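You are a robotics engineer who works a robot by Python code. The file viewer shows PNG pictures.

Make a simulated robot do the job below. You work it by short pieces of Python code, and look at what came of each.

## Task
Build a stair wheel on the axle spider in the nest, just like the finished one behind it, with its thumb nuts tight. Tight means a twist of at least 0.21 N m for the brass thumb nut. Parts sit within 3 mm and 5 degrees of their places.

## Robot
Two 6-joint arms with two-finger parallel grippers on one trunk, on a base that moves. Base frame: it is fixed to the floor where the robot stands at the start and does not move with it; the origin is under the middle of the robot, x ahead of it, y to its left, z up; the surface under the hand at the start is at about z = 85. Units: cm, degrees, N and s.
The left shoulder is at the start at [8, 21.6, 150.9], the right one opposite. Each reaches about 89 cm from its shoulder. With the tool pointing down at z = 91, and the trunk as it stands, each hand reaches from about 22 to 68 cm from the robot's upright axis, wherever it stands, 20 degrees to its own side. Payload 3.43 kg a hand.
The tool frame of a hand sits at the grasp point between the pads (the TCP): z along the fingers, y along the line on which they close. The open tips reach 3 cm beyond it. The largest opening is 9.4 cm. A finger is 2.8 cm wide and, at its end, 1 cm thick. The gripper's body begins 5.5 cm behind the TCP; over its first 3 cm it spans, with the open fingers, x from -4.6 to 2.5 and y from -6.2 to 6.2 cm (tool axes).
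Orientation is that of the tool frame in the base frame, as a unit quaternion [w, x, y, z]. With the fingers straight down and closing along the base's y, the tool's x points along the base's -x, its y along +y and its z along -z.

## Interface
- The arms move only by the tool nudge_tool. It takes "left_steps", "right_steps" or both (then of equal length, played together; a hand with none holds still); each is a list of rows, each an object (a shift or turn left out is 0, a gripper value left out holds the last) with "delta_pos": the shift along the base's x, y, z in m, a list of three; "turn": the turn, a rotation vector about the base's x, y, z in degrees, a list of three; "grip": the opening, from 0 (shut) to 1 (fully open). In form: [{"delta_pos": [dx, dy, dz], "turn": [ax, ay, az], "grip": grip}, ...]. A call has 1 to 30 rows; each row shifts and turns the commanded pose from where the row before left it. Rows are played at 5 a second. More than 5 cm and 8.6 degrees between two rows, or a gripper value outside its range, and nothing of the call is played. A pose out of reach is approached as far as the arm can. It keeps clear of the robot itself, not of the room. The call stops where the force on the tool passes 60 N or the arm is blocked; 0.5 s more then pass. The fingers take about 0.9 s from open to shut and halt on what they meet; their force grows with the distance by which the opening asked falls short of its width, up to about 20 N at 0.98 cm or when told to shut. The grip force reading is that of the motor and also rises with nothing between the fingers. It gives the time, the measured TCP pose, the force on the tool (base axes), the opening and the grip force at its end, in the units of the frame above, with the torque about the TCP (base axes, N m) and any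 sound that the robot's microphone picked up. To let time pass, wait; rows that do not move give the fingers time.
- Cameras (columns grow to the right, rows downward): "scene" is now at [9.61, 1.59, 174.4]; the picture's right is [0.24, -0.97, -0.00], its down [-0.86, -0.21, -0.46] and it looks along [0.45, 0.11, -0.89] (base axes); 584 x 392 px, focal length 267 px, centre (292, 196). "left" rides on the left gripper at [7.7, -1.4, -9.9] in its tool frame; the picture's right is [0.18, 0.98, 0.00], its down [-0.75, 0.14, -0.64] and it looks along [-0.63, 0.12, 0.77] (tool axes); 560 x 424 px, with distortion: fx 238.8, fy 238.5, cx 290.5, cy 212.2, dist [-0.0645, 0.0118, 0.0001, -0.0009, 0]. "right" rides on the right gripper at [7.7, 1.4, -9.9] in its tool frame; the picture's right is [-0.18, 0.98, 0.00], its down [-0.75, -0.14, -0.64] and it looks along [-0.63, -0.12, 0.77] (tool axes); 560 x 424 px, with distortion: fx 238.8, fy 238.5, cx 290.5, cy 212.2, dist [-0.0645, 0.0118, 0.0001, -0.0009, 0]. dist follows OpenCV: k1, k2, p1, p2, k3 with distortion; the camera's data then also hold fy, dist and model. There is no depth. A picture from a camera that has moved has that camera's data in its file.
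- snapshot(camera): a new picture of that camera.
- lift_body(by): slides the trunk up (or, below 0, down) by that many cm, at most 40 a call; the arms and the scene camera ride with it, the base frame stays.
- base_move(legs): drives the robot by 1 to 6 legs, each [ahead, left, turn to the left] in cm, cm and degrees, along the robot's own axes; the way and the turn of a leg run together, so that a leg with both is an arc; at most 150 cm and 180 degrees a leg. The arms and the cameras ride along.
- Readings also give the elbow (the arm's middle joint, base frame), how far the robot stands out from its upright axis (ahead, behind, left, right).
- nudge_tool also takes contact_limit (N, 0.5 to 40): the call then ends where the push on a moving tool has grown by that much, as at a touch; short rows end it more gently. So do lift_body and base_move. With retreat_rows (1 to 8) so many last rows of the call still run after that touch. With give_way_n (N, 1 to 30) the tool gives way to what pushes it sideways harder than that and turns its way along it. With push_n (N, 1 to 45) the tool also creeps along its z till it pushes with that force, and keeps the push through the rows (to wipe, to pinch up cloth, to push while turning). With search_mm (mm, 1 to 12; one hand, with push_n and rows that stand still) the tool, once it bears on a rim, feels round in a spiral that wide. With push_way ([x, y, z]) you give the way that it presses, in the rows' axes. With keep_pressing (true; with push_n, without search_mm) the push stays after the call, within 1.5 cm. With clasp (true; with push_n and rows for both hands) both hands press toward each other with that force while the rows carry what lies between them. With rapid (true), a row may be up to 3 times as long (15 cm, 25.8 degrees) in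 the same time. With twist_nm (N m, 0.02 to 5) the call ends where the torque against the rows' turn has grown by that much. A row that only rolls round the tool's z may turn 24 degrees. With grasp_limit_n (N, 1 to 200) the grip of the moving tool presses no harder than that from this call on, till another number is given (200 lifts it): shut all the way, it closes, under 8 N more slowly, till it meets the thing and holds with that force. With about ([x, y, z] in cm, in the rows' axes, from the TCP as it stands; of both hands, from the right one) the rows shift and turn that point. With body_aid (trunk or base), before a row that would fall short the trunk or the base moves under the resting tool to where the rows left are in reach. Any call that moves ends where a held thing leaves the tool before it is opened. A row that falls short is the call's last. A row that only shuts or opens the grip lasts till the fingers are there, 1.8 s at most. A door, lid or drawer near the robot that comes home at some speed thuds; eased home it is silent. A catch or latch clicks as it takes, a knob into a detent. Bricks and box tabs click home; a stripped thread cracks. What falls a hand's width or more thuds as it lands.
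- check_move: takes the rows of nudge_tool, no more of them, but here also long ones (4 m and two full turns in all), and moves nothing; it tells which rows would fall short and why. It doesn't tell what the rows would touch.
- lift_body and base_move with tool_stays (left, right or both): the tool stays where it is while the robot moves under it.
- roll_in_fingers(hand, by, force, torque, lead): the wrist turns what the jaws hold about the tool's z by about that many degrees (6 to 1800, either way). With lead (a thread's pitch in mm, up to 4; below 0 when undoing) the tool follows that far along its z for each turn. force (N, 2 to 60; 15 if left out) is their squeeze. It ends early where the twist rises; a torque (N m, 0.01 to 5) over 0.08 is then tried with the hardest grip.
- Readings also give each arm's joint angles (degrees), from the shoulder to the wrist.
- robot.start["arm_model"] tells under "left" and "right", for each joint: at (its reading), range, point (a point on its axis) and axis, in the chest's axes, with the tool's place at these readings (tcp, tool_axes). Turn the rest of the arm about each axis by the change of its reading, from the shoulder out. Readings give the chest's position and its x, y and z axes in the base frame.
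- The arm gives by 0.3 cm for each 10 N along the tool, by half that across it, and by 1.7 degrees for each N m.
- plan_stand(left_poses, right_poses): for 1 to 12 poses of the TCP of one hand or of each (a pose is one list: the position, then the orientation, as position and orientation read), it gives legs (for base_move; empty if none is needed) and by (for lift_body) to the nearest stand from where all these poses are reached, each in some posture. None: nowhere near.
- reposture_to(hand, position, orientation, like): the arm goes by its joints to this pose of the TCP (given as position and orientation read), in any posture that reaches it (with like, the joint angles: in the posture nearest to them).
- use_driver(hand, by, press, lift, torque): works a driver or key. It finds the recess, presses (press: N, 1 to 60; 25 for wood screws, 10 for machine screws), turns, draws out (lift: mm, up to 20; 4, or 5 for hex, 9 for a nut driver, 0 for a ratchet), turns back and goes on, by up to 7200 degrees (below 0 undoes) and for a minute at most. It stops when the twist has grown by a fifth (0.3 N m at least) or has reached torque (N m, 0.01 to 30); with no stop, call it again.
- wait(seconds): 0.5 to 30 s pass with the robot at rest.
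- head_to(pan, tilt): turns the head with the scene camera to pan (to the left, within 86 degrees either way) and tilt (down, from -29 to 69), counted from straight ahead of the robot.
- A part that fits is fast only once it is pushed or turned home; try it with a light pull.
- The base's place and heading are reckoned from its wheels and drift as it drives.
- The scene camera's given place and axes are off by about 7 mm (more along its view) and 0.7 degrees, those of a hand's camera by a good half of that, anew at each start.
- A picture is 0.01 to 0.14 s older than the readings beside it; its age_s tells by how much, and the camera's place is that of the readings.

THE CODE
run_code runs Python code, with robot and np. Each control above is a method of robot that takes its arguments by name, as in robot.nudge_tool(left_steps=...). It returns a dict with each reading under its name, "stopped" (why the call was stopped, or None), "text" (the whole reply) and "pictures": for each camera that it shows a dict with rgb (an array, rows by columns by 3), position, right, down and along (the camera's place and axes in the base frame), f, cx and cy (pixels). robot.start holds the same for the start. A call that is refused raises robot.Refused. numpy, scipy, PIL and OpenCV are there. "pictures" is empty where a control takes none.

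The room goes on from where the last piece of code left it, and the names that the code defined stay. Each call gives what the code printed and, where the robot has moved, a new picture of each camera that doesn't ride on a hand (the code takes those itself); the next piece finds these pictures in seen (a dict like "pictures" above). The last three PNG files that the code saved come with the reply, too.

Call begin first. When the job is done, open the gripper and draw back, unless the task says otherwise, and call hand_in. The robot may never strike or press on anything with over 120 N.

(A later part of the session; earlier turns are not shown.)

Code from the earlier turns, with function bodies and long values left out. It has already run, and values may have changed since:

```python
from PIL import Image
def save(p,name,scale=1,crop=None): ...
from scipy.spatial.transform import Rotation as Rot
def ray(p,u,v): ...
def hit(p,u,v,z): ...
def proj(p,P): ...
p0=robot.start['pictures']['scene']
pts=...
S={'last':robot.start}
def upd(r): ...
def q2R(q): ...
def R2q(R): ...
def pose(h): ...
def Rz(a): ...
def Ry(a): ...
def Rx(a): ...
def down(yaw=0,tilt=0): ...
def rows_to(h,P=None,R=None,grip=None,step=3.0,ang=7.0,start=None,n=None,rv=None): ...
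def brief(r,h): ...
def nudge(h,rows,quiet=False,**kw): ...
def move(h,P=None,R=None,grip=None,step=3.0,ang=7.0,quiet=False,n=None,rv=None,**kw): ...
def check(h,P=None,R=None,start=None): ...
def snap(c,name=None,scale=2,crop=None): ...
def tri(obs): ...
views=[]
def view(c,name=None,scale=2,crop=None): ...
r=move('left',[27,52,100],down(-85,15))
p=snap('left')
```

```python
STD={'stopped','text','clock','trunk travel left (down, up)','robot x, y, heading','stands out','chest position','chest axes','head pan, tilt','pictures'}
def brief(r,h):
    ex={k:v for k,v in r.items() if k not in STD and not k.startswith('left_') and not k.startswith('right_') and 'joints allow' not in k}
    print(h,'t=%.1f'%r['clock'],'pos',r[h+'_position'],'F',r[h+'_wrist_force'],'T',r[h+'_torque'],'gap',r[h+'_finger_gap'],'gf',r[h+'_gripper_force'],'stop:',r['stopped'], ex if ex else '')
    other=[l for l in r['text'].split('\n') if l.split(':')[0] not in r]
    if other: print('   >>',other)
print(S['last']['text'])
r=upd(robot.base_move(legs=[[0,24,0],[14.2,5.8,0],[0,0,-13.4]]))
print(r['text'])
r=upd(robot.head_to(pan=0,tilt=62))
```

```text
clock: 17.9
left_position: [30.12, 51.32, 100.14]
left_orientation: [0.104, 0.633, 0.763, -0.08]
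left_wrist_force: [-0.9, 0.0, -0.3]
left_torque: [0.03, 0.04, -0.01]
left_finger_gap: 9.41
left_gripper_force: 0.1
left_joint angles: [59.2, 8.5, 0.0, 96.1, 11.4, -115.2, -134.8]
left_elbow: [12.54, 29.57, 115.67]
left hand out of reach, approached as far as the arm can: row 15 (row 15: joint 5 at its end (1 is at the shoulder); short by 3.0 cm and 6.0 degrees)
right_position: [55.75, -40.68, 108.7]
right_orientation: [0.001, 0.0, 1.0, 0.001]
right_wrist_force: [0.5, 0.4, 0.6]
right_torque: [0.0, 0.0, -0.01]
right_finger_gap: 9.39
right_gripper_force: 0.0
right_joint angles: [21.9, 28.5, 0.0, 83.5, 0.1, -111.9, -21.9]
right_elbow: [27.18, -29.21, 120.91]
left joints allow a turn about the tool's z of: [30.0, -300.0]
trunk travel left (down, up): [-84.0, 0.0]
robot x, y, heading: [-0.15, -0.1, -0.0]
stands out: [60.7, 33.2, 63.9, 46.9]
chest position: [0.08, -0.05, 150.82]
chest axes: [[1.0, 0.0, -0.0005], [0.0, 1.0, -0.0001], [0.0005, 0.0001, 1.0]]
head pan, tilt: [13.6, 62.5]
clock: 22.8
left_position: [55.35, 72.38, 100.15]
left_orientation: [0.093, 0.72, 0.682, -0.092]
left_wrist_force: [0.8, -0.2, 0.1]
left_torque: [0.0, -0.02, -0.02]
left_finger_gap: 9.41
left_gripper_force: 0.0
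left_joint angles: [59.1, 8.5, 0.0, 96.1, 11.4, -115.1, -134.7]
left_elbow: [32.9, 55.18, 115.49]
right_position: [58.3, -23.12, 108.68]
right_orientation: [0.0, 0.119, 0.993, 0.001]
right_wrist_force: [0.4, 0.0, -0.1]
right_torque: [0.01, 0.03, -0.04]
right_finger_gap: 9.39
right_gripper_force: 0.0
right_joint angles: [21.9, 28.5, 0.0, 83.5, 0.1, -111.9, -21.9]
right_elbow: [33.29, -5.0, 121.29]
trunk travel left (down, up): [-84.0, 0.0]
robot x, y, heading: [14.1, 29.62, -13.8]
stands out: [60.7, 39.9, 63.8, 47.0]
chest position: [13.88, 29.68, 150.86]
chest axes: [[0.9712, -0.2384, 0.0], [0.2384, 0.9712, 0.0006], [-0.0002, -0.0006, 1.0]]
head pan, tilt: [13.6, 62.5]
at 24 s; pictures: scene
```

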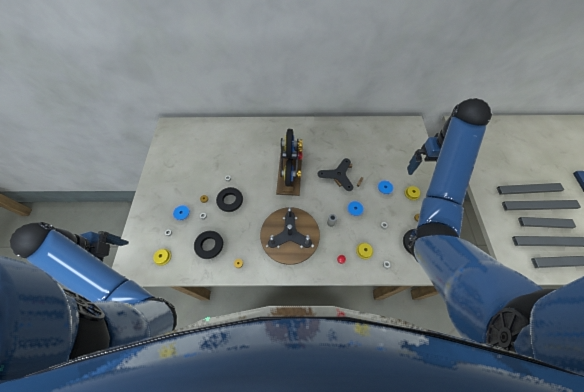

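```python
H=-13.8; O=np.array([14.1,29.62,0]); RW=Rz(H)
def toW(P): return RW.T@(np.array(P,float)-O)
def toB(P): return RW@np.array(P,float)+O
def pose(h):
    r=S['last']; return toW(r[h+'_position']), RW.T@q2R(r[h+'_orientation'])
def rowsB(rows):
    out=[]
    for row in rows:
        o=dict(row)
        if 'delta_pos' in o: o['delta_pos']=(RW@np.array(o['delta_pos'])).tolist()
        if 'turn' in o: o['turn']=(RW@np.array(o['turn'])).tolist()
        out.append(o)
    return out
def force(h,r=None):
    r=r or S['last']; return RW.T@np.array(r[h+'_wrist_force']), RW.T@np.array(r[h+'_torque'])
def brief(r,h):
    F,T=force(h,r); R=RW.T@q2R(r[h+'_orientation'])
    ex={k:v for k,v in r.items() if k not in STD and not k.startswith('left_') and not k.startswith('right_') and 'joints allow' not in k}
    print(h,'t=%.1f'%r['clock'],'pos',toW(r[h+'_position']).round(2),'z',R[:,2].round(3),'yaw %.1f'%np.degrees(np.arctan2(-R[0,1],R[1,1])),'F',F.round(1),'T',T.round(2),'gap',r[h+'_finger_gap'],'gf',r[h+'_gripper_force'],'stop:',r['stopped'], ex if ex else '')
    other=[l for l in r['text'].split('\n') if l.split(':')[0] not in r]
    if other: print('   >>',other)
def nudge(h,rows,quiet=False,**kw):
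    r=None; rows=rowsB(rows)
    for k in ('about','push_way'):
        if k in kw: kw[k]=(RW@np.array(kw[k],float)).tolist()
    for i in range(0,len(rows),30):
        r=upd(robot.nudge_tool(**{h+'_steps':rows[i:i+30]},**kw))
        if r['stopped']: break
    if not quiet or r['stopped'] or 'out of reach' in r['text']: brief(r,h)
    return r
def check(h,P=None,R=None,start=None):
    r=robot.check_move(**{h+'_steps':rowsB(rows_to(h,P,R,start=start,step=5,ang=8.5))[:30]}); return r['text']
def picW(p):
    p=dict(p); p['position']=toW(p['position'])
    for k in ('right','down','along'): p[k]=RW.T@np.array(p[k])
    return p
def snap(c,name=None,scale=2,crop=None):
    p=picW(robot.snapshot(camera=c)['pictures'][c])
    if name: save(p,name,scale,crop)
    return p
views=[]
AM=robot.start['arm_model']
def fk(h,q):
    m=AM[h]; R=np.eye(3); t=np.zeros(3)
    for j in range(7):
        a=np.array(m['axis'][j]); 
        if np.linalg.norm(a)<.5: continue
        Rj=Rot.from_rotvec(a/np.linalg.norm(a)*np.radians(q[j]-m['at'][j])).as_matrix(); pj=np.array(m['point'][j])
        t=t+R@(pj-Rj@pj); R=R@Rj
    return R@np.array(m['tcp'])+t, R@np.array(m['tool_axes']).T
from scipy.optimize import least_squares
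def ik(h,P,R,cz=None,q0=None):
    cz=cz or S['last']['chest position'][2]
    P=np.array(P,float)-[0,0,cz]; idx=[0,1,3,4,5,6]
    q0=np.array(q0 if q0 is not None else [0,15,0,90,0,-100,0.])
    def f(x):
        q=np.zeros(7); q[idx]=x; p,Rr=fk(h,q)
        return np.r_[p-P,Rot.from_matrix(Rr@R.T).as_rotvec()*20]
    s=least_squares(f,q0[idx]); q=np.zeros(7); q[idx]=s.x
    rg=np.array(AM[h]['range']); ok=np.linalg.norm(s.fun)<0.05 and np.all(q>=rg[:,0]-1e-6) and np.all(q<=rg[:,1]+1e-6)
    return ok,q.round(0),round(float(np.linalg.norm(s.fun)),2)
for h in ('left','right'):
    p_,R_=fk(h,S['last'][h+'_joint angles']); print(p_+[0,0,150.86],pose(h)[0])
ps=snap('scene','s.png',4,(130,105,450,300))
parts={}
for k,(u,v) in pts.items():
    parts[k]=toW(hit(p0,120+u/4,50+v/4,86)); 
parts['sp6']=hit(ps,168,233,86); parts['nut3']=hit(ps,239,263,86)
for k in parts: print(k,parts[k].round(1), ik('left' if parts[k][1]>0 else 'right',parts[k]+[0,0,2],down())[:2], ik('left' if parts[k][1]>0 else 'right',parts[k]+[0,0,2],down(),cz=141)[:2])
for cz in (150.8,146,141):
  for z in (95,100,105): print(cz,z,ik('left',[42,0,z],down(),cz),ik('left',[37,5,z],down(),cz))
```

```text
[ 30.04460782  51.30804699 100.21019499] [ 29.80405569  51.423645   100.05      ]
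[ 55.68943299 -40.70968644 108.77821652] [ 55.5904265  -40.39587951 108.6       ]
nest [41.7  0.7 86. ] (np.True_, array([-32.,   8.,   0.,  77.,   0., -84.,  32.])) (np.True_, array([ -32.,    7.,    0.,   96.,    0., -102.,   32.]))
model [67.6  0.6 86. ] (np.False_, array([-19.,  49.,   0.,  12.,   0., -51.,  19.])) (np.False_, array([-19.,  56.,   0.,  12.,   0., -65.,  19.]))
plate [ 67.1 -17.8  86. ] (np.False_, array([ -4.,  48.,   0.,  12.,   0., -54.,   4.])) (np.True_, array([ -4.,  47.,   0.,  30.,   0., -77.,   4.]))
sleeve [ 46.6 -13.8  86. ] (np.True_, array([-11.,   7.,   0.,  77.,   0., -84.,  11.])) (np.True_, array([ -11.,    6.,    0.,   96.,    0., -102.,   11.]))
blue1 [ 52.2 -22.9  86. ] (np.True_, array([  2.,  16.,   0.,  65.,   0., -81.,  -2.])) (np.True_, array([   2.,   14.,    0.,   86.,    0., -100.,   -2.]))
blue2 [ 61.3 -35.3  86. ] (np.False_, array([ 14.,  46.,   0.,  12.,  -0., -57., -14.])) (np.True_, array([ 14.,  34.,   0.,  54.,  -0., -88., -14.]))
blue3 [50.2 40.2 86. ] (np.True_, array([ 24.,  20.,   0.,  60.,   0., -79., -24.])) (np.True_, array([ 24.,  17.,   0.,  81.,   0., -98., -24.]))
yel1 [ 36.5 -24.3  86. ] (np.True_, array([  6., -10.,   0.,  96.,   0., -86.,  -6.])) (np.True_, array([   6.,  -11.,    0.,  114.,    0., -103.,   -6.]))
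yel2 [ 59.  -45.2  86. ] (np.False_, array([ 25.,  47.,   0.,  12.,  -0., -56., -25.])) (np.True_, array([ 25.,  37.,   0.,  49.,  -0., -86., -25.]))
yel3 [33.3 44.3 86. ] (np.True_, array([ 42.,  -2.,   0.,  87.,  -0., -86., -42.])) (np.True_, array([  42.,   -2.,    0.,  106.,   -0., -104.,  -42.]))
red [ 33.4 -16.3  86. ] (np.True_, array([-12., -14.,   0., 100.,   0., -85.,  12.])) (np.True_, array([ -12.,  -15.,    0.,  118.,    0., -103.,   12.]))
sp1 [ 45.7 -32.4  86. ] (np.True_, array([ 16.,   7.,   0.,  78.,  -0., -84., -16.])) (np.True_, array([  16.,    6.,    0.,   96.,   -0., -102.,  -16.]))
sp2 [ 31.7 -31.   86. ] (np.True_, array([ 22., -15.,   0., 100.,  -0., -85., -22.])) (np.True_, array([  22.,  -16.,    0.,  118.,   -0., -103.,  -22.]))
sp3 [ 31.3 -52.6  86. ] (np.True_, array([ 53.,   6.,   0.,  78.,  -0., -85., -53.])) (np.True_, array([  53.,    5.,    0.,   97.,   -0., -102.,  -53.]))
sp4 [64.9 25.3 86. ] (np.False_, array([  4.,  47.,   0.,  12.,   0., -56.,  -4.])) (np.True_, array([  4.,  39.,   0.,  45.,   0., -84.,  -4.]))
sp5 [48.8 32.3 86. ] (np.True_, array([ 15.,  12.,   0.,  71.,   0., -83., -15.])) (np.True_, array([  15.,   11.,    0.,   90.,    0., -101.,  -15.]))
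nut1 [ 48.7 -45.2  86. ] (np.True_, array([ 30.,  21.,   0.,  57.,  -0., -78., -30.])) (np.True_, array([ 30.,  19.,   0.,  79.,  -0., -98., -30.]))
nut2 [55.7 33.1 86. ] (np.True_, array([ 14.,  26.,   0.,  50.,   0., -76., -14.])) (np.True_, array([ 14.,  22.,   0.,  74.,   0., -96., -14.]))
tire1 [ 39.3 -42.8  86. ] (np.True_, array([ 34.,   5.,   0.,  80.,  -0., -85., -34.])) (np.True_, array([  34.,    4.,    0.,   99.,   -0., -103.,  -34.]))
tire2 [55.7 23.6 86. ] (np.True_, array([  2.,  23.,   0.,  55.,   0., -78.,  -2.])) (np.True_, array([  2.,  20.,   0.,  77.,   0., -97.,  -2.]))
tire3 [39.1 28.4 86. ] (np.True_, array([ 12.,  -5.,   0.,  91.,   0., -86., -12.])) (np.True_, array([  12.,   -6.,    0.,  109.,    0., -104.,  -12.]))
c1 [96.6 57.4 86. ] (np.False_, array([ 22.,  55.,   0.,  12.,  -0., -33., -22.])) (np.False_, array([ 22.,  61.,   0.,  12.,   0., -38., -22.]))
c2 [ 98.  -57.5  86. ] (np.False_, array([ 22.,  56.,   0.,  12.,   0., -32., -22.])) (np.False_, array([ 22.,  61.,   0.,  12.,   0., -37., -22.]))
c3 [ 25.6 -58.4  86. ] (np.True_, array([ 64.,  10.,   0.,  74.,  -0., -84., -64.])) (np.True_, array([  64.,    8.,    0.,   93.,   -0., -102.,  -64.]))
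c4 [24.6 58.5 86. ] (np.True_, array([ 66.,   9.,   0.,  75.,  -0., -84., -66.])) (np.True_, array([  66.,    8.,    0.,   94.,   -0., -102.,  -66.]))
sp6 [41.9 43.5 86. ] (np.True_, array([ 33.,   9.,   0.,  75.,  -0., -84., -33.])) (np.True_, array([  33.,    8.,    0.,   94.,   -0., -102.,  -33.]))
nut3 [31.4 17.7 86. ] (np.True_, array([ -9., -18.,   0., 102.,   0., -85.,   9.])) (np.True_, array([  -9.,  -19.,    0.,  121.,    0., -102.,    9.]))
150.8 95 (np.True_, array([-32.,   7.,   0.,  90.,   0., -97.,  32.]), 0.0) (np.True_, array([-30.,  -4.,   0., 102.,   0., -99.,  30.]), 0.0)
150.8 100 (np.True_, array([ -32.,    8.,    0.,   98.,    0., -106.,   32.]), 0.0) (np.True_, array([ -30.,   -3.,    0.,  110.,    0., -108.,   30.]), 0.0)
150.8 105 (np.True_, array([ -32.,   10.,    0.,  105.,    0., -114.,   32.]), 0.0) (np.False_, array([ -30.,   -1.,    0.,  117.,    0., -117.,   30.]), 0.0)
146 95 (np.True_, array([ -32.,    8.,    0.,   97.,    0., -105.,   32.]), 0.0) (np.True_, array([ -30.,   -3.,    0.,  110.,    0., -107.,   30.]), 0.0)
146 100 (np.True_, array([ -32.,   10.,    0.,  104.,    0., -114.,   32.]), 0.0) (np.False_, array([ -30.,   -1.,    0.,  117.,    0., -116.,   30.]), 0.0)
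146 105 (np.False_, array([ -32.,   13.,    0.,  110.,    0., -123.,   32.]), 0.0) (np.False_, array([ -30.,    3.,    0.,  123.,    0., -126.,   30.]), 0.0)
141 95 (np.True_, array([ -32.,   10.,    0.,  104.,    0., -114.,   32.]), 0.0) (np.False_, array([ -30.,   -1.,    0.,  117.,    0., -116.,   30.]), 0.0)
141 100 (np.False_, array([ -32.,   13.,    0.,  110.,    0., -123.,   32.]), 0.0) (np.False_, array([ -30.,    3.,    0.,  123.,    0., -126.,   30.]), 0.0)
141 105 (np.False_, array([ -32.,   17.,    0.,  115.,    0., -131.,   32.]), 0.0) (np.False_, array([ -30.,    8.,    0.,  128.,    0., -135.,   30.]), 0.0)
at 24 s; pictures: s.png
```

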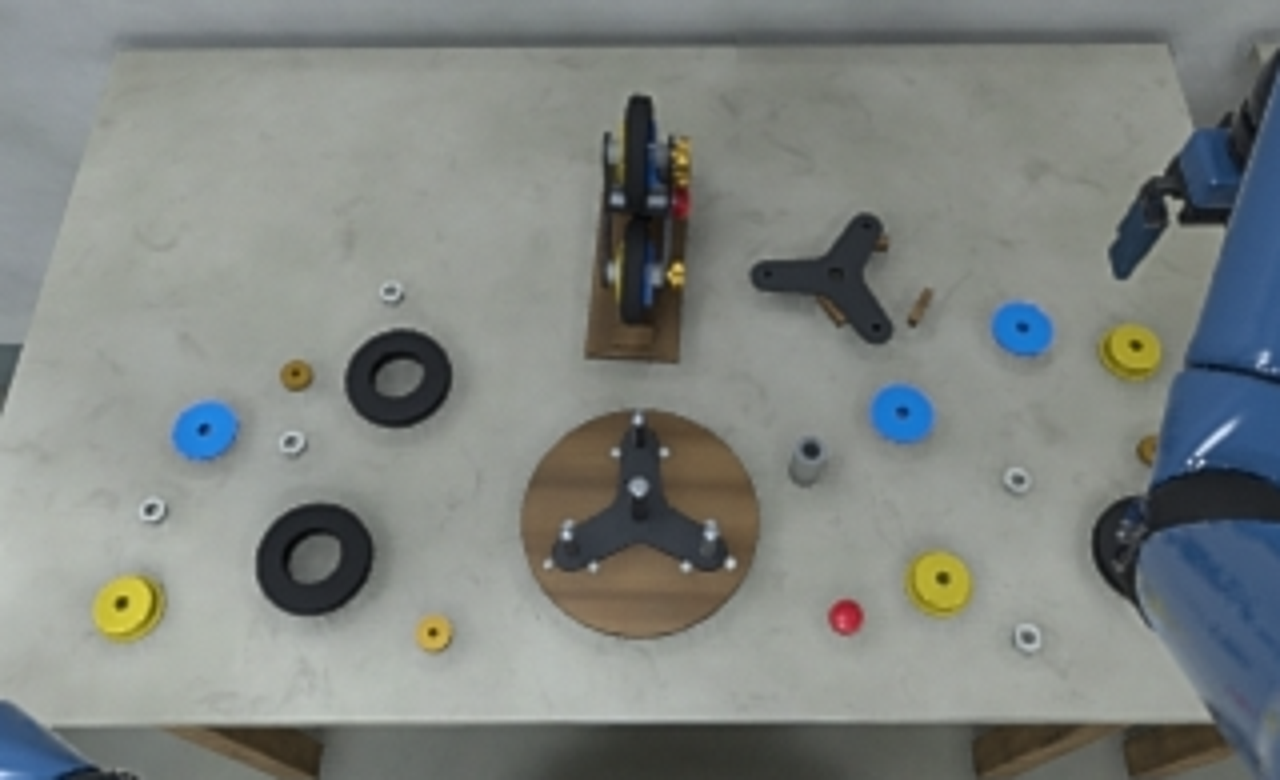

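```python
def view(c,name=None,scale=2,crop=None):
    p=snap(c,name,scale,crop); p['cam']=c
    if c!='scene': p['tp'],p['tR']=pose(c); p['q']=S['last'][c+'_joint angles']
    views.append(p); return p
def settle(h,n=2,**kw): return nudge(h,[{'delta_pos':[0,0,0]}]*n,quiet=True,**kw)
def montage(ps,name,cols=3,scale=1.0):
    ims=[Image.fromarray(p['rgb']) if isinstance(p,dict) else p for p in ps]
    w,h=ims[0].size; w=int(w*scale); h=int(h*scale)
    M=Image.new('RGB',(w*cols,h*((len(ims)+cols-1)//cols)))
    for i,im in enumerate(ims): M.paste(im.resize((w,h),Image.BICUBIC),((i%cols)*w,(i//cols)*h))
    M.save(name)
move('left',[42,42,98],down(-60,5))
L=[]
for P,yaw,tilt in [([45,38,95],-60,0),([46,36,93],0,0),([41,38,97],0,10),([50,33,93],0,0),([46,34,94],50,0),([45,35,94],100,0),([44,38,96],150,0),([45,33,99],70,15),([40,34,93],10,0)]:
    print(ik('left',P,down(yaw,tilt)))
    move('left',P,down(yaw,tilt),quiet=True); settle('left'); L.append(view('left'))
    print(L[-1]['tp'].round(2))
montage(L,'m.png')
```

```text
left t=25.8 pos [42.01 42.11 98.09] z [ 0.042 -0.074 -0.996] yaw -59.9 F [-0.3  0.7 -0.4] T [0.01 0.01 0.  ] gap 9.41 gf 0.0 stop: None 
(np.True_, array([ 24.,   8.,   0.,  89.,   0., -97., -84.]), 0.0)
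[45.03 37.96 94.98]
(np.True_, array([ 21.,   8.,   0.,  85.,   0., -93., -21.]), 0.0)
[46.   36.   92.93]
(np.True_, array([ 29.,  -3.,   0., 104.,   5., -93., -29.]), 0.0)
[40.94 37.91 97.  ]
(np.True_, array([ 15.,  13.,   0.,  79.,   0., -91., -15.]), 0.0)
[50.07 32.94 92.99]
(np.True_, array([ 18.,   7.,   0.,  88.,   0., -95.,  32.]), 0.0)
[45.96 34.14 94.03]
(np.True_, array([ 20.,   6.,   0.,  89.,   0., -95.,  80.]), 0.0)
[45.09 35.03 94.17]
(np.True_, array([ 25.,   6.,   0.,  93.,   0., -99., 125.]), 0.0)
[44.01 37.89 95.96]
(np.True_, array([ 10.,   1.,   0., 103., -13., -96.,  57.]), 0.0)
[45.05 32.94 98.98]
(np.True_, array([ 21.,  -2.,   0.,  97.,   0., -95., -11.]), 0.0)
[39.97 34.12 93.02]
at 47 s; pictures: scene, m.png
```

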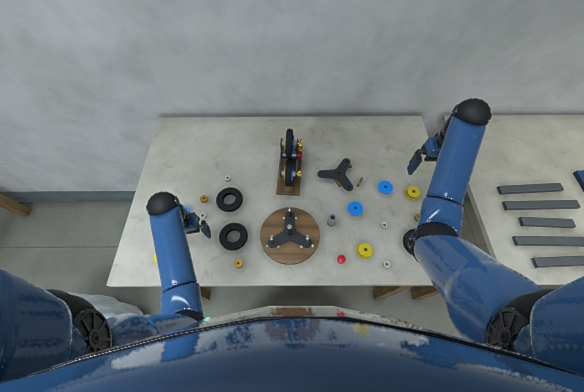

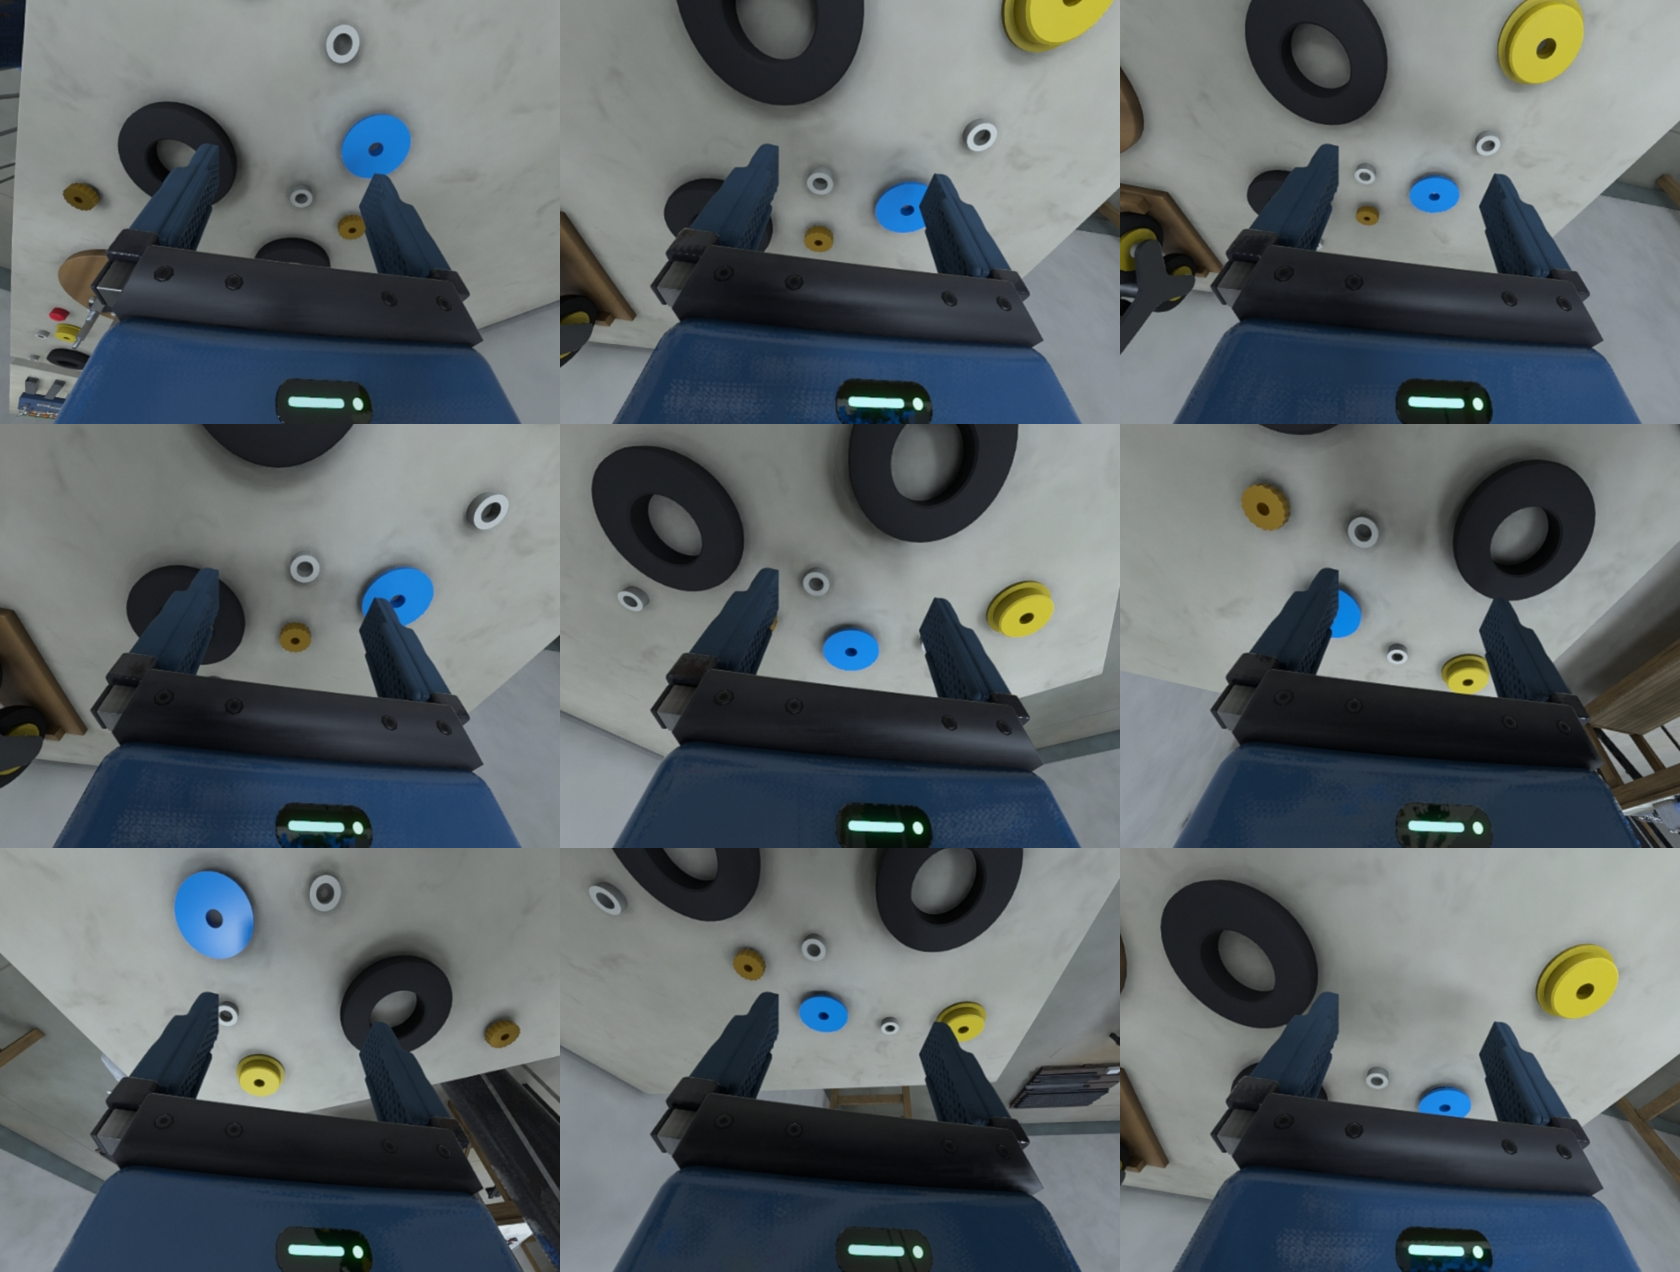

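```python
ps2=snap('scene','s.png',4,(130,105,450,300))
tp_=[(178,155),(775-560,15),(1320-1120,55),None,(925-560,460-424),(1525-1120,532-424),(395,1008-848),(945-560,882-848),(1245-1120,958-848)]
for p,uv in zip(L,tp_):
    if uv: print(hit(p,*uv,86).round(1))
print(hit(ps,208,244,86),hit(ps2,233,236,86))
print(S['last']['text'])
```

```text
[38.6 30.4 86. ]
[38.8 30.4 86. ]
[38.3 30.3 86. ]
[38.6 30.1 86. ]
[38.1 29.5 86. ]
[38.6 29.5 86. ]
[38.2 30.  86. ]
[41. 22. 86.]
[37.95405463 28.91310919 86.        ] [40.8190367  20.63789851 86.        ]
clock: 47.2
left_position: [61.05, 53.22, 93.02]
left_orientation: [-0.003, 0.034, 0.999, 0.001]
left_wrist_force: [0.4, -0.3, 0.1]
left_mean force: [0.34, -0.24, -0.44]
left_torque: [-0.03, -0.01, 0.01]
left_finger_gap: 9.41
left_gripper_force: 0.0
left_joint angles: [20.9, -1.9, 0.0, 96.8, -0.1, -95.2, -11.0]
left_elbow: [29.47, 49.31, 114.64]
right_position: [58.43, -22.87, 108.6]
right_orientation: [0.0, 0.119, 0.993, 0.0]
right_wrist_force: [-0.1, -0.6, 0.2]
right_mean force: [-0.08, 0.07, 0.06]
right_torque: [0.03, -0.01, -0.02]
right_finger_gap: 9.39
right_gripper_force: 0.1
right_joint angles: [21.9, 28.5, 0.0, 83.5, 0.1, -111.9, -21.9]
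right_elbow: [33.29, -5.0, 121.29]
left joints allow a turn about the tool's z of: [160.0, -180.0]
trunk travel left (down, up): [-84.0, 0.0]
robot x, y, heading: [14.1, 29.63, -13.8]
stands out: [60.7, 39.9, 40.2, 46.9]
chest position: [13.94, 29.82, 150.84]
chest axes: [[0.9712, -0.2382, -0.0002], [0.2382, 0.9712, 0.0], [0.0002, 0.0, 1.0]]
head pan, tilt: [-0.1, 62.1]
at 47 s; pictures: s.png
```

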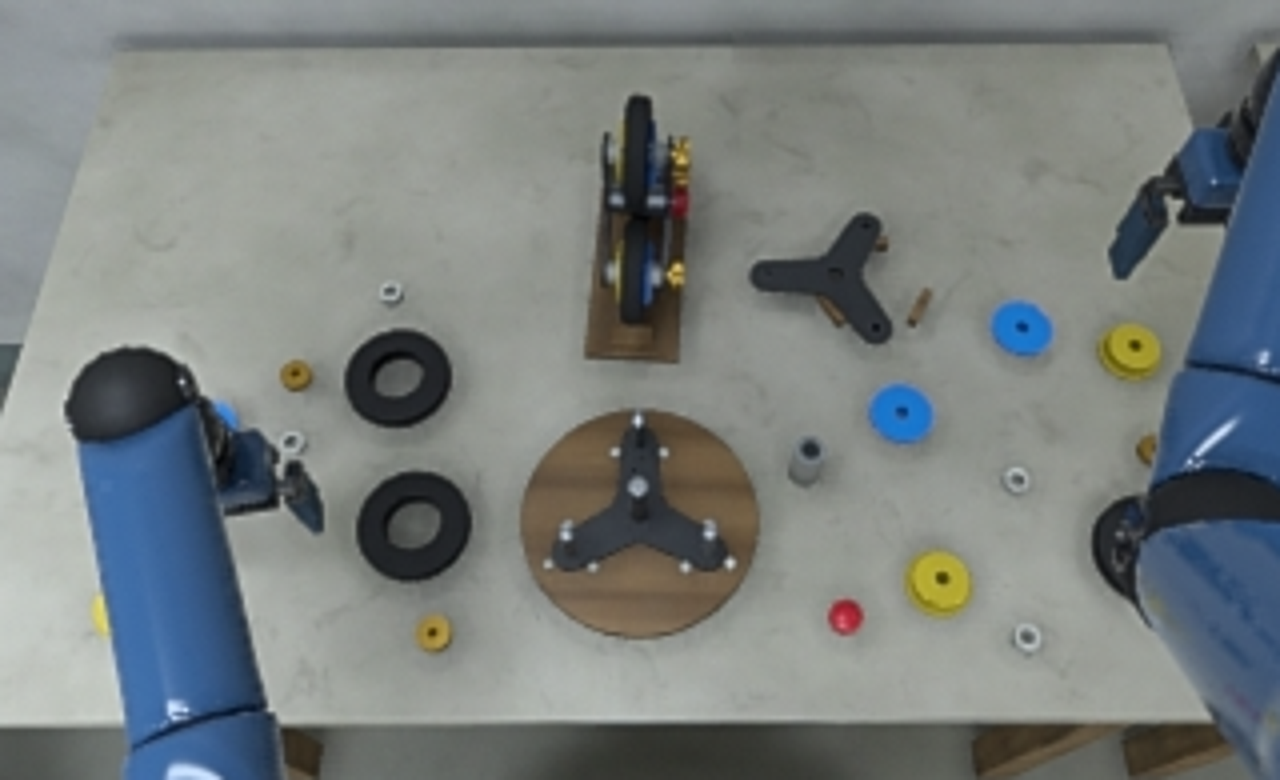

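```python
from scipy.ndimage import map_coordinates, gaussian_filter1d
def sample(p,P):
    uv=proj(p,P.reshape(-1,3)); im=p['rgb'].astype(float)
    out=np.stack([map_coordinates(im[:,:,c],[uv[:,1]+PO,uv[:,0]+PO],order=1,mode='nearest') for c in range(3)],-1)
    return out.reshape(P.shape[:-1]+(3,))
PO=0.0
def rect(p,c,half=3,n=240):
    g=np.linspace(half,-half,n); X,Y=np.meshgrid(g,g,indexing='ij')
    P=np.stack([c[0]+X,c[1]+Y,np.full_like(X,c[2])],-1)
    return Image.fromarray(sample(p,P).clip(0,255).astype(np.uint8))
def circ(p,c,r,w=0.2,sign=+1,angs=None,fixr=False,it=3,chan=None,R=None):
    """fit circle in horizontal plane z=c[2]; sign=+1: brighter outward, -1: darker outward, 0: any colour change"""
    c=np.array(c,float).copy()
    A=np.radians(np.arange(0,360,7.5) if angs is None else np.array(angs))
    for k in range(it):
        rr=np.linspace(r-w,r+w,41)
        P=np.stack([c[0]+np.cos(A)[:,None]*rr,c[1]+np.sin(A)[:,None]*rr,np.full((len(A),41),c[2])],-1)
        s=gaussian_filter1d(sample(p,P),2.0,axis=1,order=1,mode='nearest')
        g=np.linalg.norm(s,axis=2) if sign==0 else sign*(s@(np.array(chan) if chan is not None else np.ones(3)/3))
        j=g[:,2:-2].argmax(1)+2; i=np.arange(len(A))
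        den=g[i,j-1]-2*g[i,j]+g[i,j+1]; dj=np.where(den<0,0.5*(g[i,j-1]-g[i,j+1])/np.where(den<0,den,-1),0).clip(-1,1)
        re=rr[j]+dj*(rr[1]-rr[0]); E=np.stack([c[0]+np.cos(A)*re,c[1]+np.sin(A)*re],1)
        wt=np.clip(g[i,j]/max(np.median(g[i,j]),1e-6),0.0,1)
        if fixr: s_=least_squares(lambda x:wt*(np.linalg.norm(E-x,axis=1)-r),c[:2],loss='soft_l1',f_scale=0.02); c[:2]=s_.x
        else: s_=least_squares(lambda x:wt*(np.linalg.norm(E-x[:2],axis=1)-x[2]),[c[0],c[1],r],loss='soft_l1',f_scale=0.02); c[:2]=s_.x[:2]; r=s_.x[2]
    return c,r,float(np.sqrt(np.mean(s_.fun**2)))
obsL={ 'sp6':{0:(343,44),1:(422,136),2:(369,145),3:(490,88),5:(277,233),6:(227,168),7:(330,180)},
 'sp5':{0:(301,198),1:(260,184),2:(245,176),3:(305,145),4:(256,160),5:(243,109),6:(325,45),7:(254,102),8:(257,233)},
 'blue3':{0:(376,149),1:(347,210),2:(314,196),4:(291,228),6:(214,70),7:(264,168),8:(325,260)},
 'nut2':{0:(351,229),1:(258,243),2:(247,217),3:(295,217),5:(143,85),7:(188,120)},
 'yel3':{2:(426,48),4:(466,194),5:(348,258),6:(259,235),7:(403,181),8:(465,143)},
 'nut3':{0:(78,199),6:(504,189)},
 'sp4':{4:(70,177),7:(45,52)}}
X0={}
for k,o in obsL.items():
    X0[k],e=tri([(L[i],*uv) for i,uv in o.items()]); print(k,X0[k].round(2),e)
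ims=[]
for k,o in obsL.items():
    for i,uv in list(o.items())[:6]:
        ims.append(rect(L[i],hit(L[i],*uv,X0[k][2]),2.8 if k[:2] in('bl','ye') else 1.6,200))
montage(ims,'m.png',cols=6)
```

```text
sp6 [43.02 45.07 86.26] [0.44, 0.18, 0.3, 0.27, 0.26, 0.44, 0.25]
sp5 [49.42 33.93 86.14] [0.34, 0.23, 0.22, 0.26, 0.06, 0.28, 0.44, 0.21, 0.17]
blue3 [50.61 41.94 86.32] [0.42, 0.2, 0.16, 0.07, 0.37, 0.24, 0.14]
nut2 [56.26 34.61 86.45] [0.2, 0.16, 0.22, 0.23, 0.27, 0.16]
yel3 [34.41 45.24 87.05] [0.28, 0.15, 0.16, 0.24, 0.12, 0.01]
nut3 [32.42 19.35 86.64] [0.32, 0.32]
sp4 [65.99 26.77 85.43] [0.03, 0.03]
at 47 s; pictures: m.png
```

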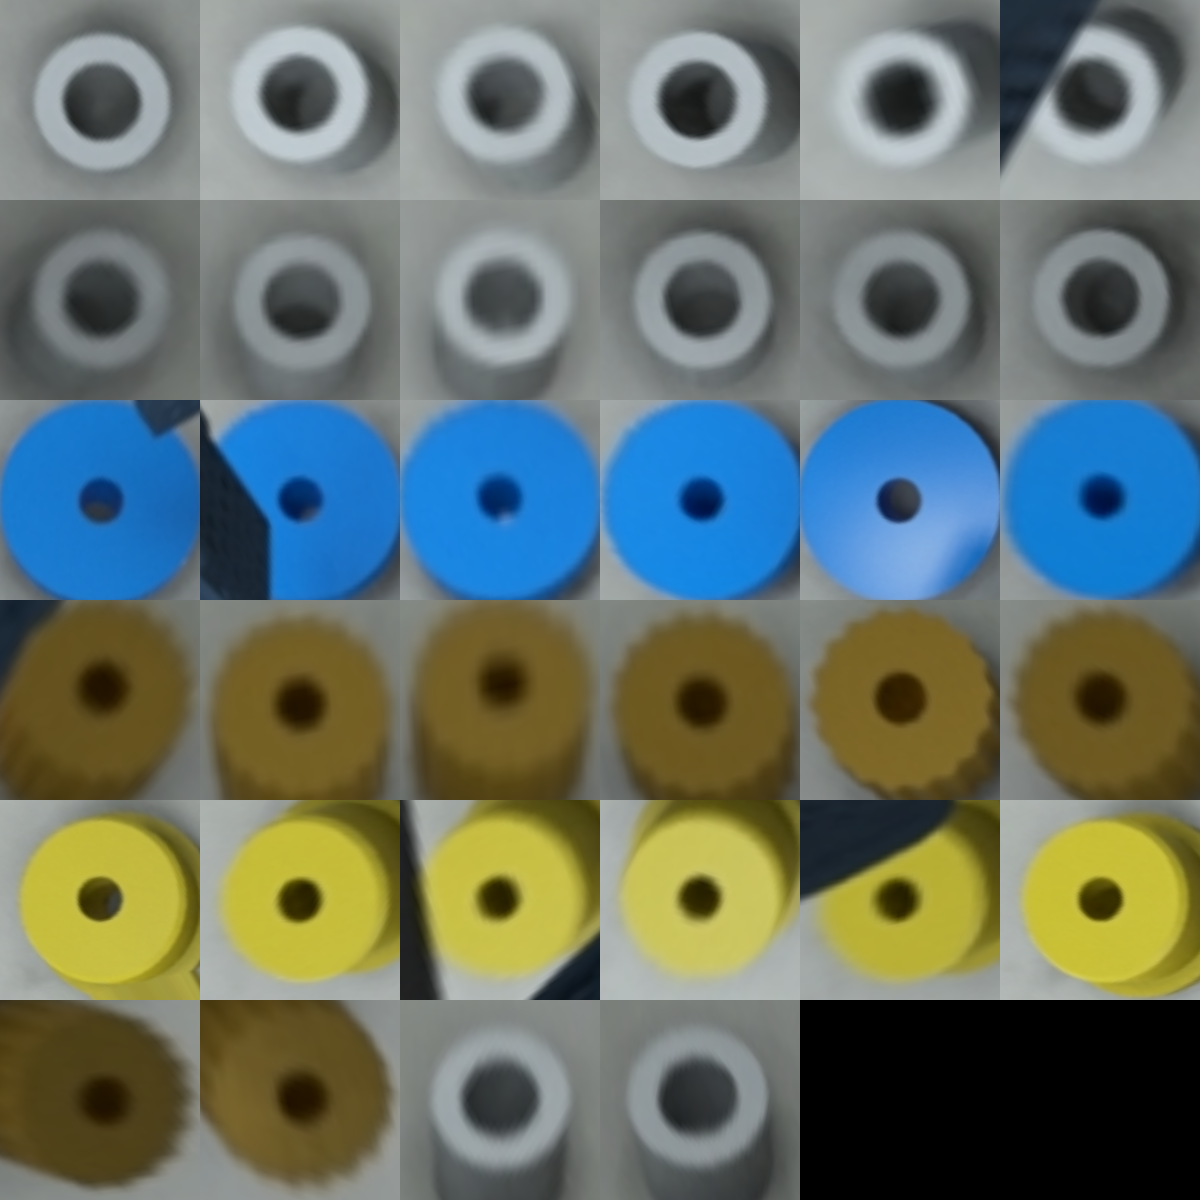

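```python
CAL={'left':np.zeros(6),'right':np.zeros(6),'scene':np.zeros(6)}
def cal(p,x=None):
    x=CAL[p['cam']] if x is None else x
    q=dict(p); raw=p.get('raw') or (p['position'],np.stack([p['right'],p['down'],p['along']],1))
    q['raw']=raw
    U,_,Vt=np.linalg.svd(raw[1]); Rc=U@Vt
    q['position']=raw[0]+Rc@x[:3]; Rn=Rc@Rot.from_rotvec(np.radians(x[3:6])).as_matrix()
    q['right'],q['down'],q['along']=Rn[:,0],Rn[:,1],Rn[:,2]
    return q
def refine(Ls,obs,X0):
    out=[]
    for k,o in obs.items():
        for i,uv in o.items():
            c=hit(Ls[i],*uv,X0[k][2]); r0=0.41 if k[:3]=='nut' else 0.625
            ch={'bl':[0,.5,.5],'ye':[.5,.5,0],'nu':[.5,.5,0]}.get(k[:2])
            c,r,e=circ(Ls[i],c,r0,w=0.3,chan=ch)
            out.append((k,i,proj(Ls[i],c)[0],r,e))
    return out
def BA(Ls,ob,X0,prior=True,verbose=True):
    ks=list(X0)
    def f(x):
        cs=[cal(p,x[:6]) for p in Ls]
        res=[proj(cs[i],x[6+3*ks.index(k):9+3*ks.index(k)])[0]-uv for k,i,uv,*_ in ob]
        return np.r_[np.ravel(res),x[:3]/0.4*0.3,x[3:6]/0.4*0.3]
    s=least_squares(f,np.r_[np.zeros(6),np.concatenate([X0[k] for k in ks])],loss='soft_l1',f_scale=0.5)
    res=s.fun[:-6].reshape(-1,2)
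    if verbose:
        print('cal',s.x[:6].round(3),'rms px',np.sqrt((res**2).mean()).round(3))
        print('sd',(np.sqrt(np.diag(np.linalg.inv(s.jac.T@s.jac)))[:9]*np.sqrt((res**2).mean())).round(3))
        for i in range(len(Ls)): print(i,[(o[0],tuple(r.round(1).tolist())) for o,r in zip(ob,res) if o[1]==i])
    return s.x[:6],{k:s.x[6+3*j:9+3*j] for j,k in enumerate(ks)}
obL=refine(L,obsL,X0)
print([(o[0],round(o[3],2),round(o[4],3)) for o in obL])
x,XL=BA(L,obL,X0); 
for k in XL: print(k,XL[k].round(2))
```

```text
[('sp6', np.float64(0.62), 0.005), ('sp6', np.float64(0.62), 0.008), ('sp6', np.float64(0.61), 0.019), ('sp6', np.float64(0.62), 0.006), ('sp6', np.float64(0.59), 0.017), ('sp6', np.float64(0.6), 0.016), ('sp6', np.float64(0.59), 0.027), ('sp5', np.float64(0.61), 0.018), ('sp5', np.float64(0.62), 0.01), ('sp5', np.float64(0.61), 0.02), ('sp5', np.float64(0.62), 0.007), ('sp5', np.float64(0.61), 0.01), ('sp5', np.float64(0.62), 0.008), ('sp5', np.float64(0.62), 0.006), ('sp5', np.float64(0.61), 0.012), ('sp5', np.float64(0.6), 0.016), ('blue3', np.float64(0.62), 0.011), ('blue3', np.float64(0.61), 0.016), ('blue3', np.float64(0.59), 0.042), ('blue3', np.float64(0.6), 0.016), ('blue3', np.float64(0.62), 0.006), ('blue3', np.float64(0.6), 0.029), ('blue3', np.float64(0.6), 0.021), ('nut2', np.float64(0.39), 0.016), ('nut2', np.float64(0.39), 0.022), ('nut2', np.float64(0.36), 0.033), ('nut2', np.float64(0.39), 0.013), ('nut2', np.float64(0.41), 0.006), ('nut2', np.float64(0.4), 0.014), ('yel3', np.float64(0.62), 0.005), ('yel3', np.float64(0.61), 0.014), ('yel3', np.float64(0.59), 0.022), ('yel3', np.float64(0.59), 0.025), ('yel3', np.float64(0.6), 0.027), ('yel3', np.float64(0.61), 0.009), ('nut3', np.float64(0.38), 0.017), ('nut3', np.float64(0.4), 0.017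), ('sp4', np.float64(0.62), 0.014), ('sp4', np.float64(0.63), 0.011)]
cal [-0.243 -0.245 -0.218 -0.379  0.057 -0.607] rms px 0.516
sd [0.054 0.1   0.134 0.205 0.164 0.181 0.047 0.053 0.154]
0 [('sp6', (-0.2, -0.9)), ('sp5', (0.1, -0.5)), ('blue3', (0.2, -0.6)), ('nut2', (-0.4, -0.4)), ('nut3', (-0.1, 0.1))]
1 [('sp6', (-0.6, 0.2)), ('sp5', (-0.4, -0.1)), ('blue3', (-0.9, -0.0)), ('nut2', (-0.2, -0.1))]
2 [('sp6', (0.4, 0.5)), ('sp5', (0.1, 0.2)), ('blue3', (0.1, 0.2)), ('nut2', (0.0, 0.4)), ('yel3', (0.1, 0.1))]
3 [('sp6', (-0.3, 0.1)), ('sp5', (-0.1, 0.1)), ('nut2', (0.3, -0.1))]
4 [('sp5', (0.2, -0.0)), ('blue3', (-0.2, -0.1)), ('yel3', (0.1, -0.4)), ('sp4', (-0.0, 0.2))]
5 [('sp6', (-0.4, -0.4)), ('sp5', (-0.9, -1.5)), ('nut2', (-0.4, -0.6)), ('yel3', (-0.4, -1.1))]
6 [('sp6', (0.4, 0.9)), ('sp5', (0.0, 1.2)), ('blue3', (0.3, 0.3)), ('yel3', (0.7, 0.0)), ('nut3', (-0.1, -0.1))]
7 [('sp6', (0.3, 0.2)), ('sp5', (0.2, -0.2)), ('blue3', (-0.2, -0.4)), ('nut2', (1.0, 0.4)), ('yel3', (0.0, -0.3)), ('sp4', (0.1, -0.2))]
8 [('sp5', (0.8, 1.3)), ('blue3', (0.5, 1.0)), ('yel3', (0.5, 1.5))]
sp6 [43.02 45.15 85.92]
sp5 [49.66 33.77 85.86]
blue3 [50.85 41.95 86.01]
nut2 [56.47 34.45 86.38]
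yel3 [34.34 45.32 86.64]
nut3 [32.18 18.74 86.24]
sp4 [66.12 26.65 85.79]
at 47 s; pictures: none, as the robot has not moved
```

```python
CAL['left']=x
def view(c,name=None,scale=2,crop=None):
    p=snap(c,name,scale,crop); p['cam']=c
    if c!='scene': p['tp'],p['tR']=pose(c); p['q']=S['last'][c+'_joint angles']
    p=cal(p); views.append(p); return p
L=[cal(p) for p in L]
move('left',[38,24,101],down(-20,5),quiet=True)
N=[]
for P,yaw,tilt in [([40,12,101],-70,10),([41,4,102],-45,0),([39,0,102],0,0),([34,0,101],0,20),([41,-1,102],50,0),([42,0,102],100,0)]:
    print(ik('left',P,down(yaw,tilt)))
    move('left',P,down(yaw,tilt),quiet=True); settle('left',3); N.append(view('left'))
    print(N[-1]['tp'].round(2))
montage(N,'m.png')
save(N[3],'l.png',4,(130,0,430,250))
```

```text
(np.True_, array([ -11.,   -6.,    0.,  114.,    9., -103.,  -56.]), 0.0)
[ 40.    12.1  100.81]
(np.True_, array([ -28.,    4.,    0.,  106.,    0., -110.,  -17.]), 0.0)
[ 41.12   4.14 101.95]
(np.True_, array([ -35.,    5.,    0.,  105.,    0., -110.,   35.]), 0.0)
[ 38.87  -0.16 102.1 ]
(np.True_, array([-49., -10.,   0., 117., -15., -94.,  46.]), 0.0)
[ 3.4100e+01 -2.0000e-02  1.0107e+02]
(np.True_, array([ -34.,    8.,    0.,  101.,    0., -109.,   84.]), 0.0)
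[ 41.08  -0.99 102.01]
(np.True_, array([ -32.,    9.,    0.,  101.,    0., -109.,  132.]), 0.0)
[ 4.1930e+01 -6.0000e-02  1.0194e+02]
at 63 s; pictures: scene, m.png, l.png
```

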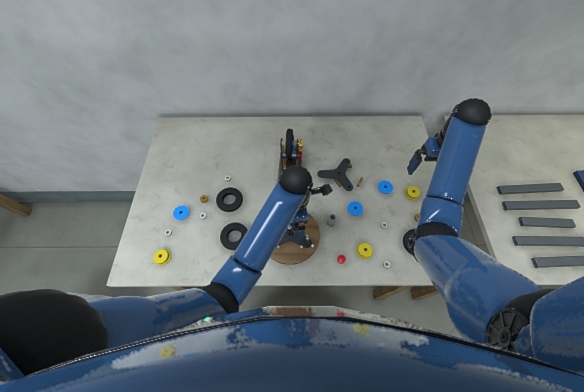

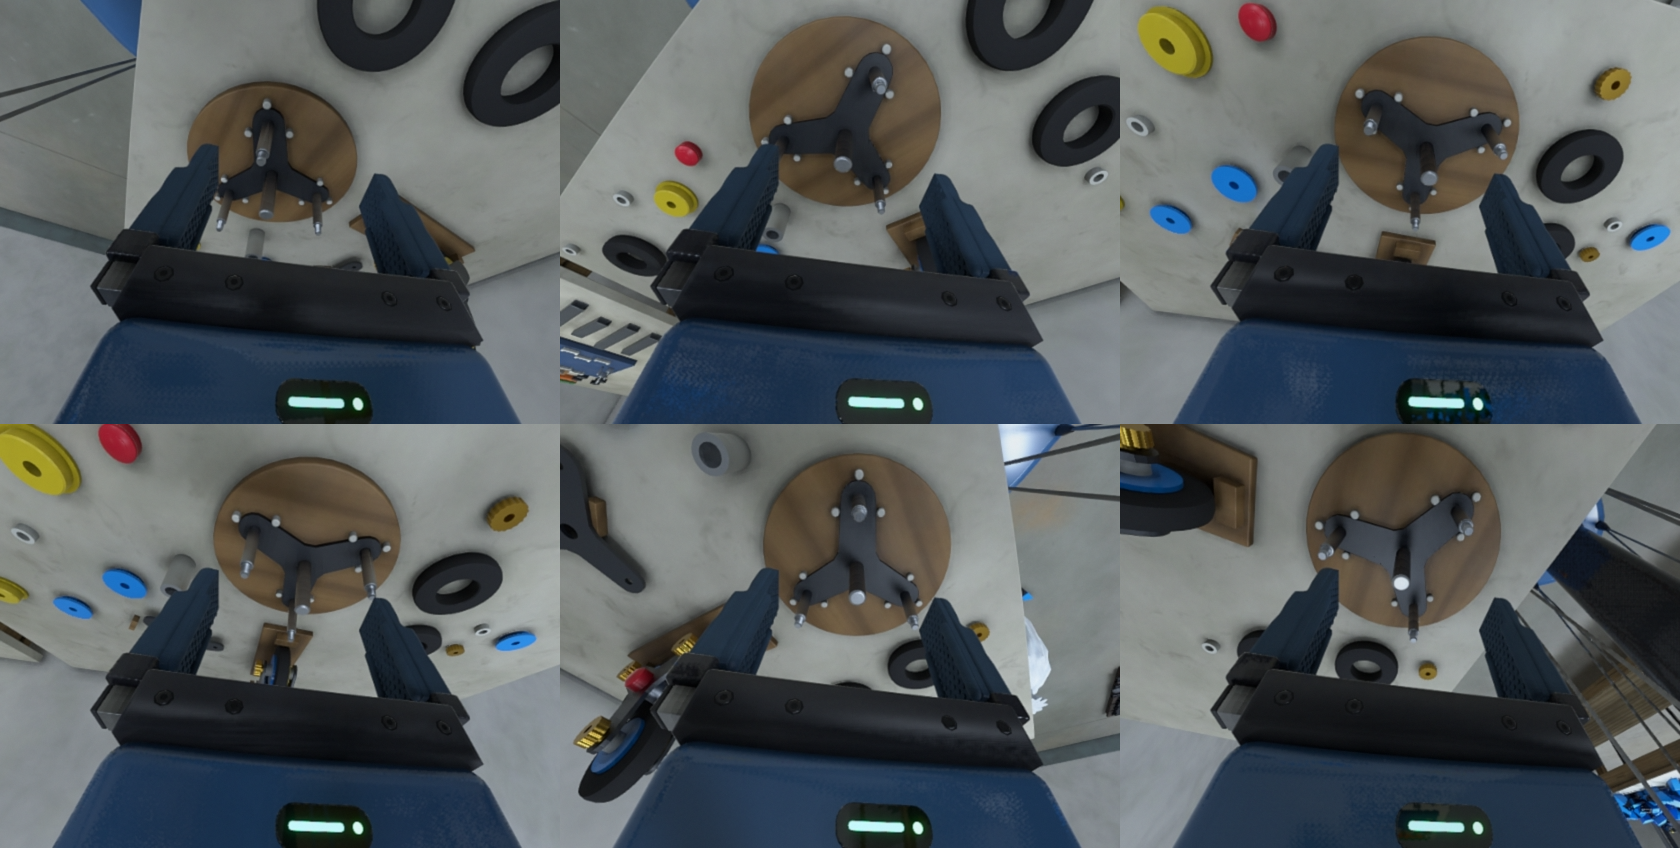

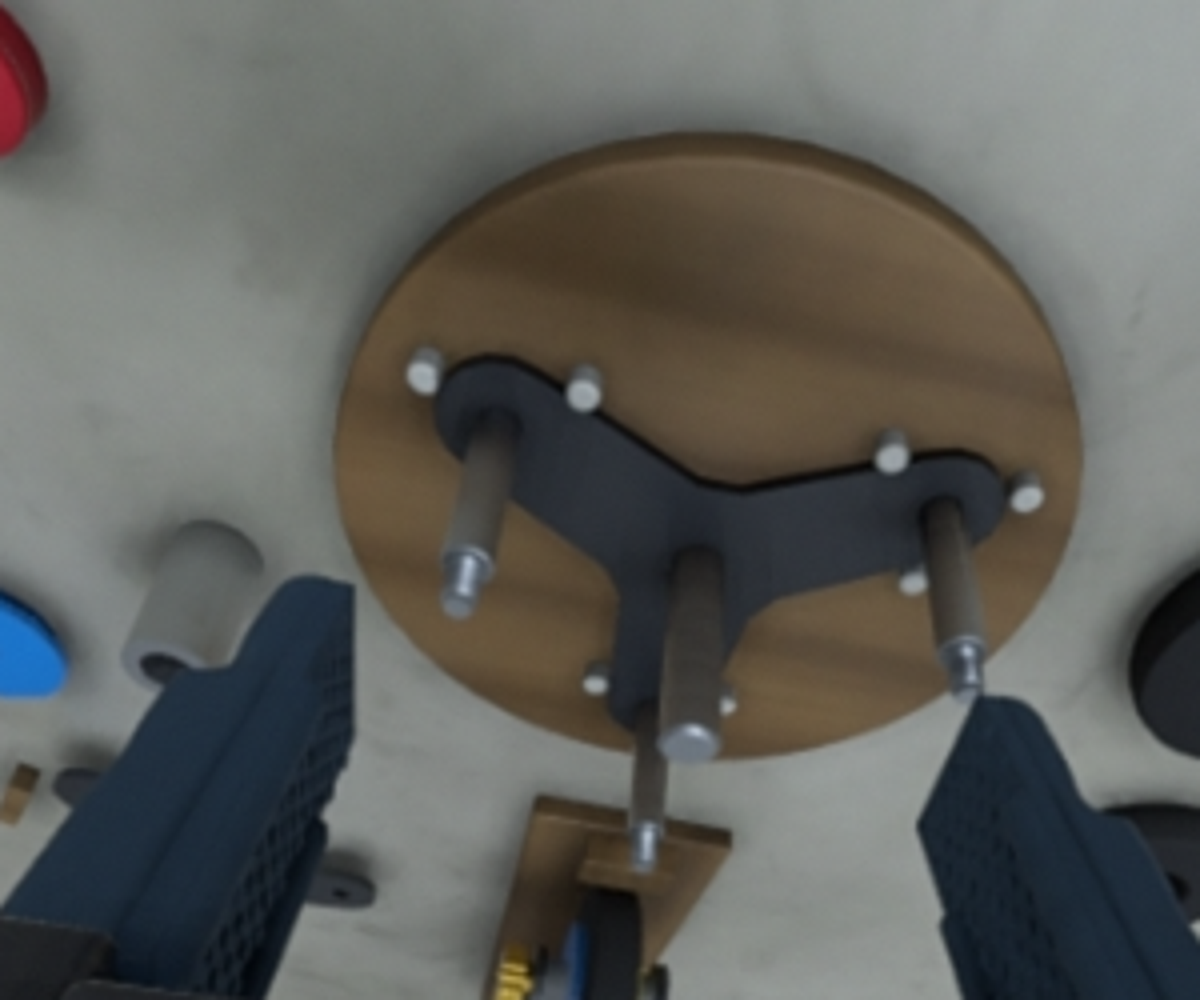

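```python
obsN={'C':{0:(267,214),1:(283,164),2:(309,178),3:(302,185),4:(297,174),5:(281,158)},
'AL':{0:(261,161),1:(321,89),2:(383,155),3:(371,173),4:(354,200),5:(294,214)},
'AR':{0:(221,228),2:(250,131),3:(244,151),4:(300,90),5:(348,108)},
'AF':{0:(319,232),1:(322,210),2:(295,225),3:(291,215),4:(239,200),5:(203,132)},
'pLt':{0:(267,104),1:(327,49),2:(388,122),3:(386.5,123.5),4:(360,180)},
'pRt':{2:(239,93),3:(236,93),4:(299,50),5:(357,73)},
'pRn':{0:(245,203),2:(278,97),3:(276,98.5),4:(321,88),5:(317,77),1:(228,120)},
'pLn':{0:(249,132),1:(289,72),2:(354,112),3:(353,113)}}
obsN['pRn'].pop(0)
XN0={}
for k,o in obsN.items():
    XN0[k],e=tri([(N[i],*uv) for i,uv in o.items()]); print(k,XN0[k].round(2),e)
ims=[]
for k in ('C','AL','AR','AF'):
    for p in N: ims.append(rect(p,XN0[k],1.5,200))
montage(ims,'m.png',cols=6)
montage([rect(p,[XN0['C'][0],XN0['C'][1],XN0['pLt'][2]],12,540) for p in N],'m2.png')
```

```text
C [42.4   1.84 93.02] [0.19, 0.05, 0.11, 0.12, 0.05, 0.2]
AL [38.91  7.63 92.74] [0.11, 0.12, 0.13, 0.11, 0.25, 0.23]
AR [39.05 -4.06 92.81] [0.28, 0.1, 0.04, 0.25, 0.21]
AF [49.13  1.99 92.7 ] [0.26, 0.11, 0.21, 0.08, 0.15, 0.12]
pLt [37.8   9.62 86.74] [0.12, 0.11, 0.03, 0.1, 0.17]
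pRt [37.87 -5.97 86.88] [0.11, 0.15, 0.08, 0.13]
pRn [38.73 -2.57 84.3 ] [0.53, 0.7, 1.49, 2.35, 0.87]
pLn [37.61  5.77 86.55] [0.1, 0.04, 0.02, 0.12]
at 63 s; pictures: m.png, m2.png
```

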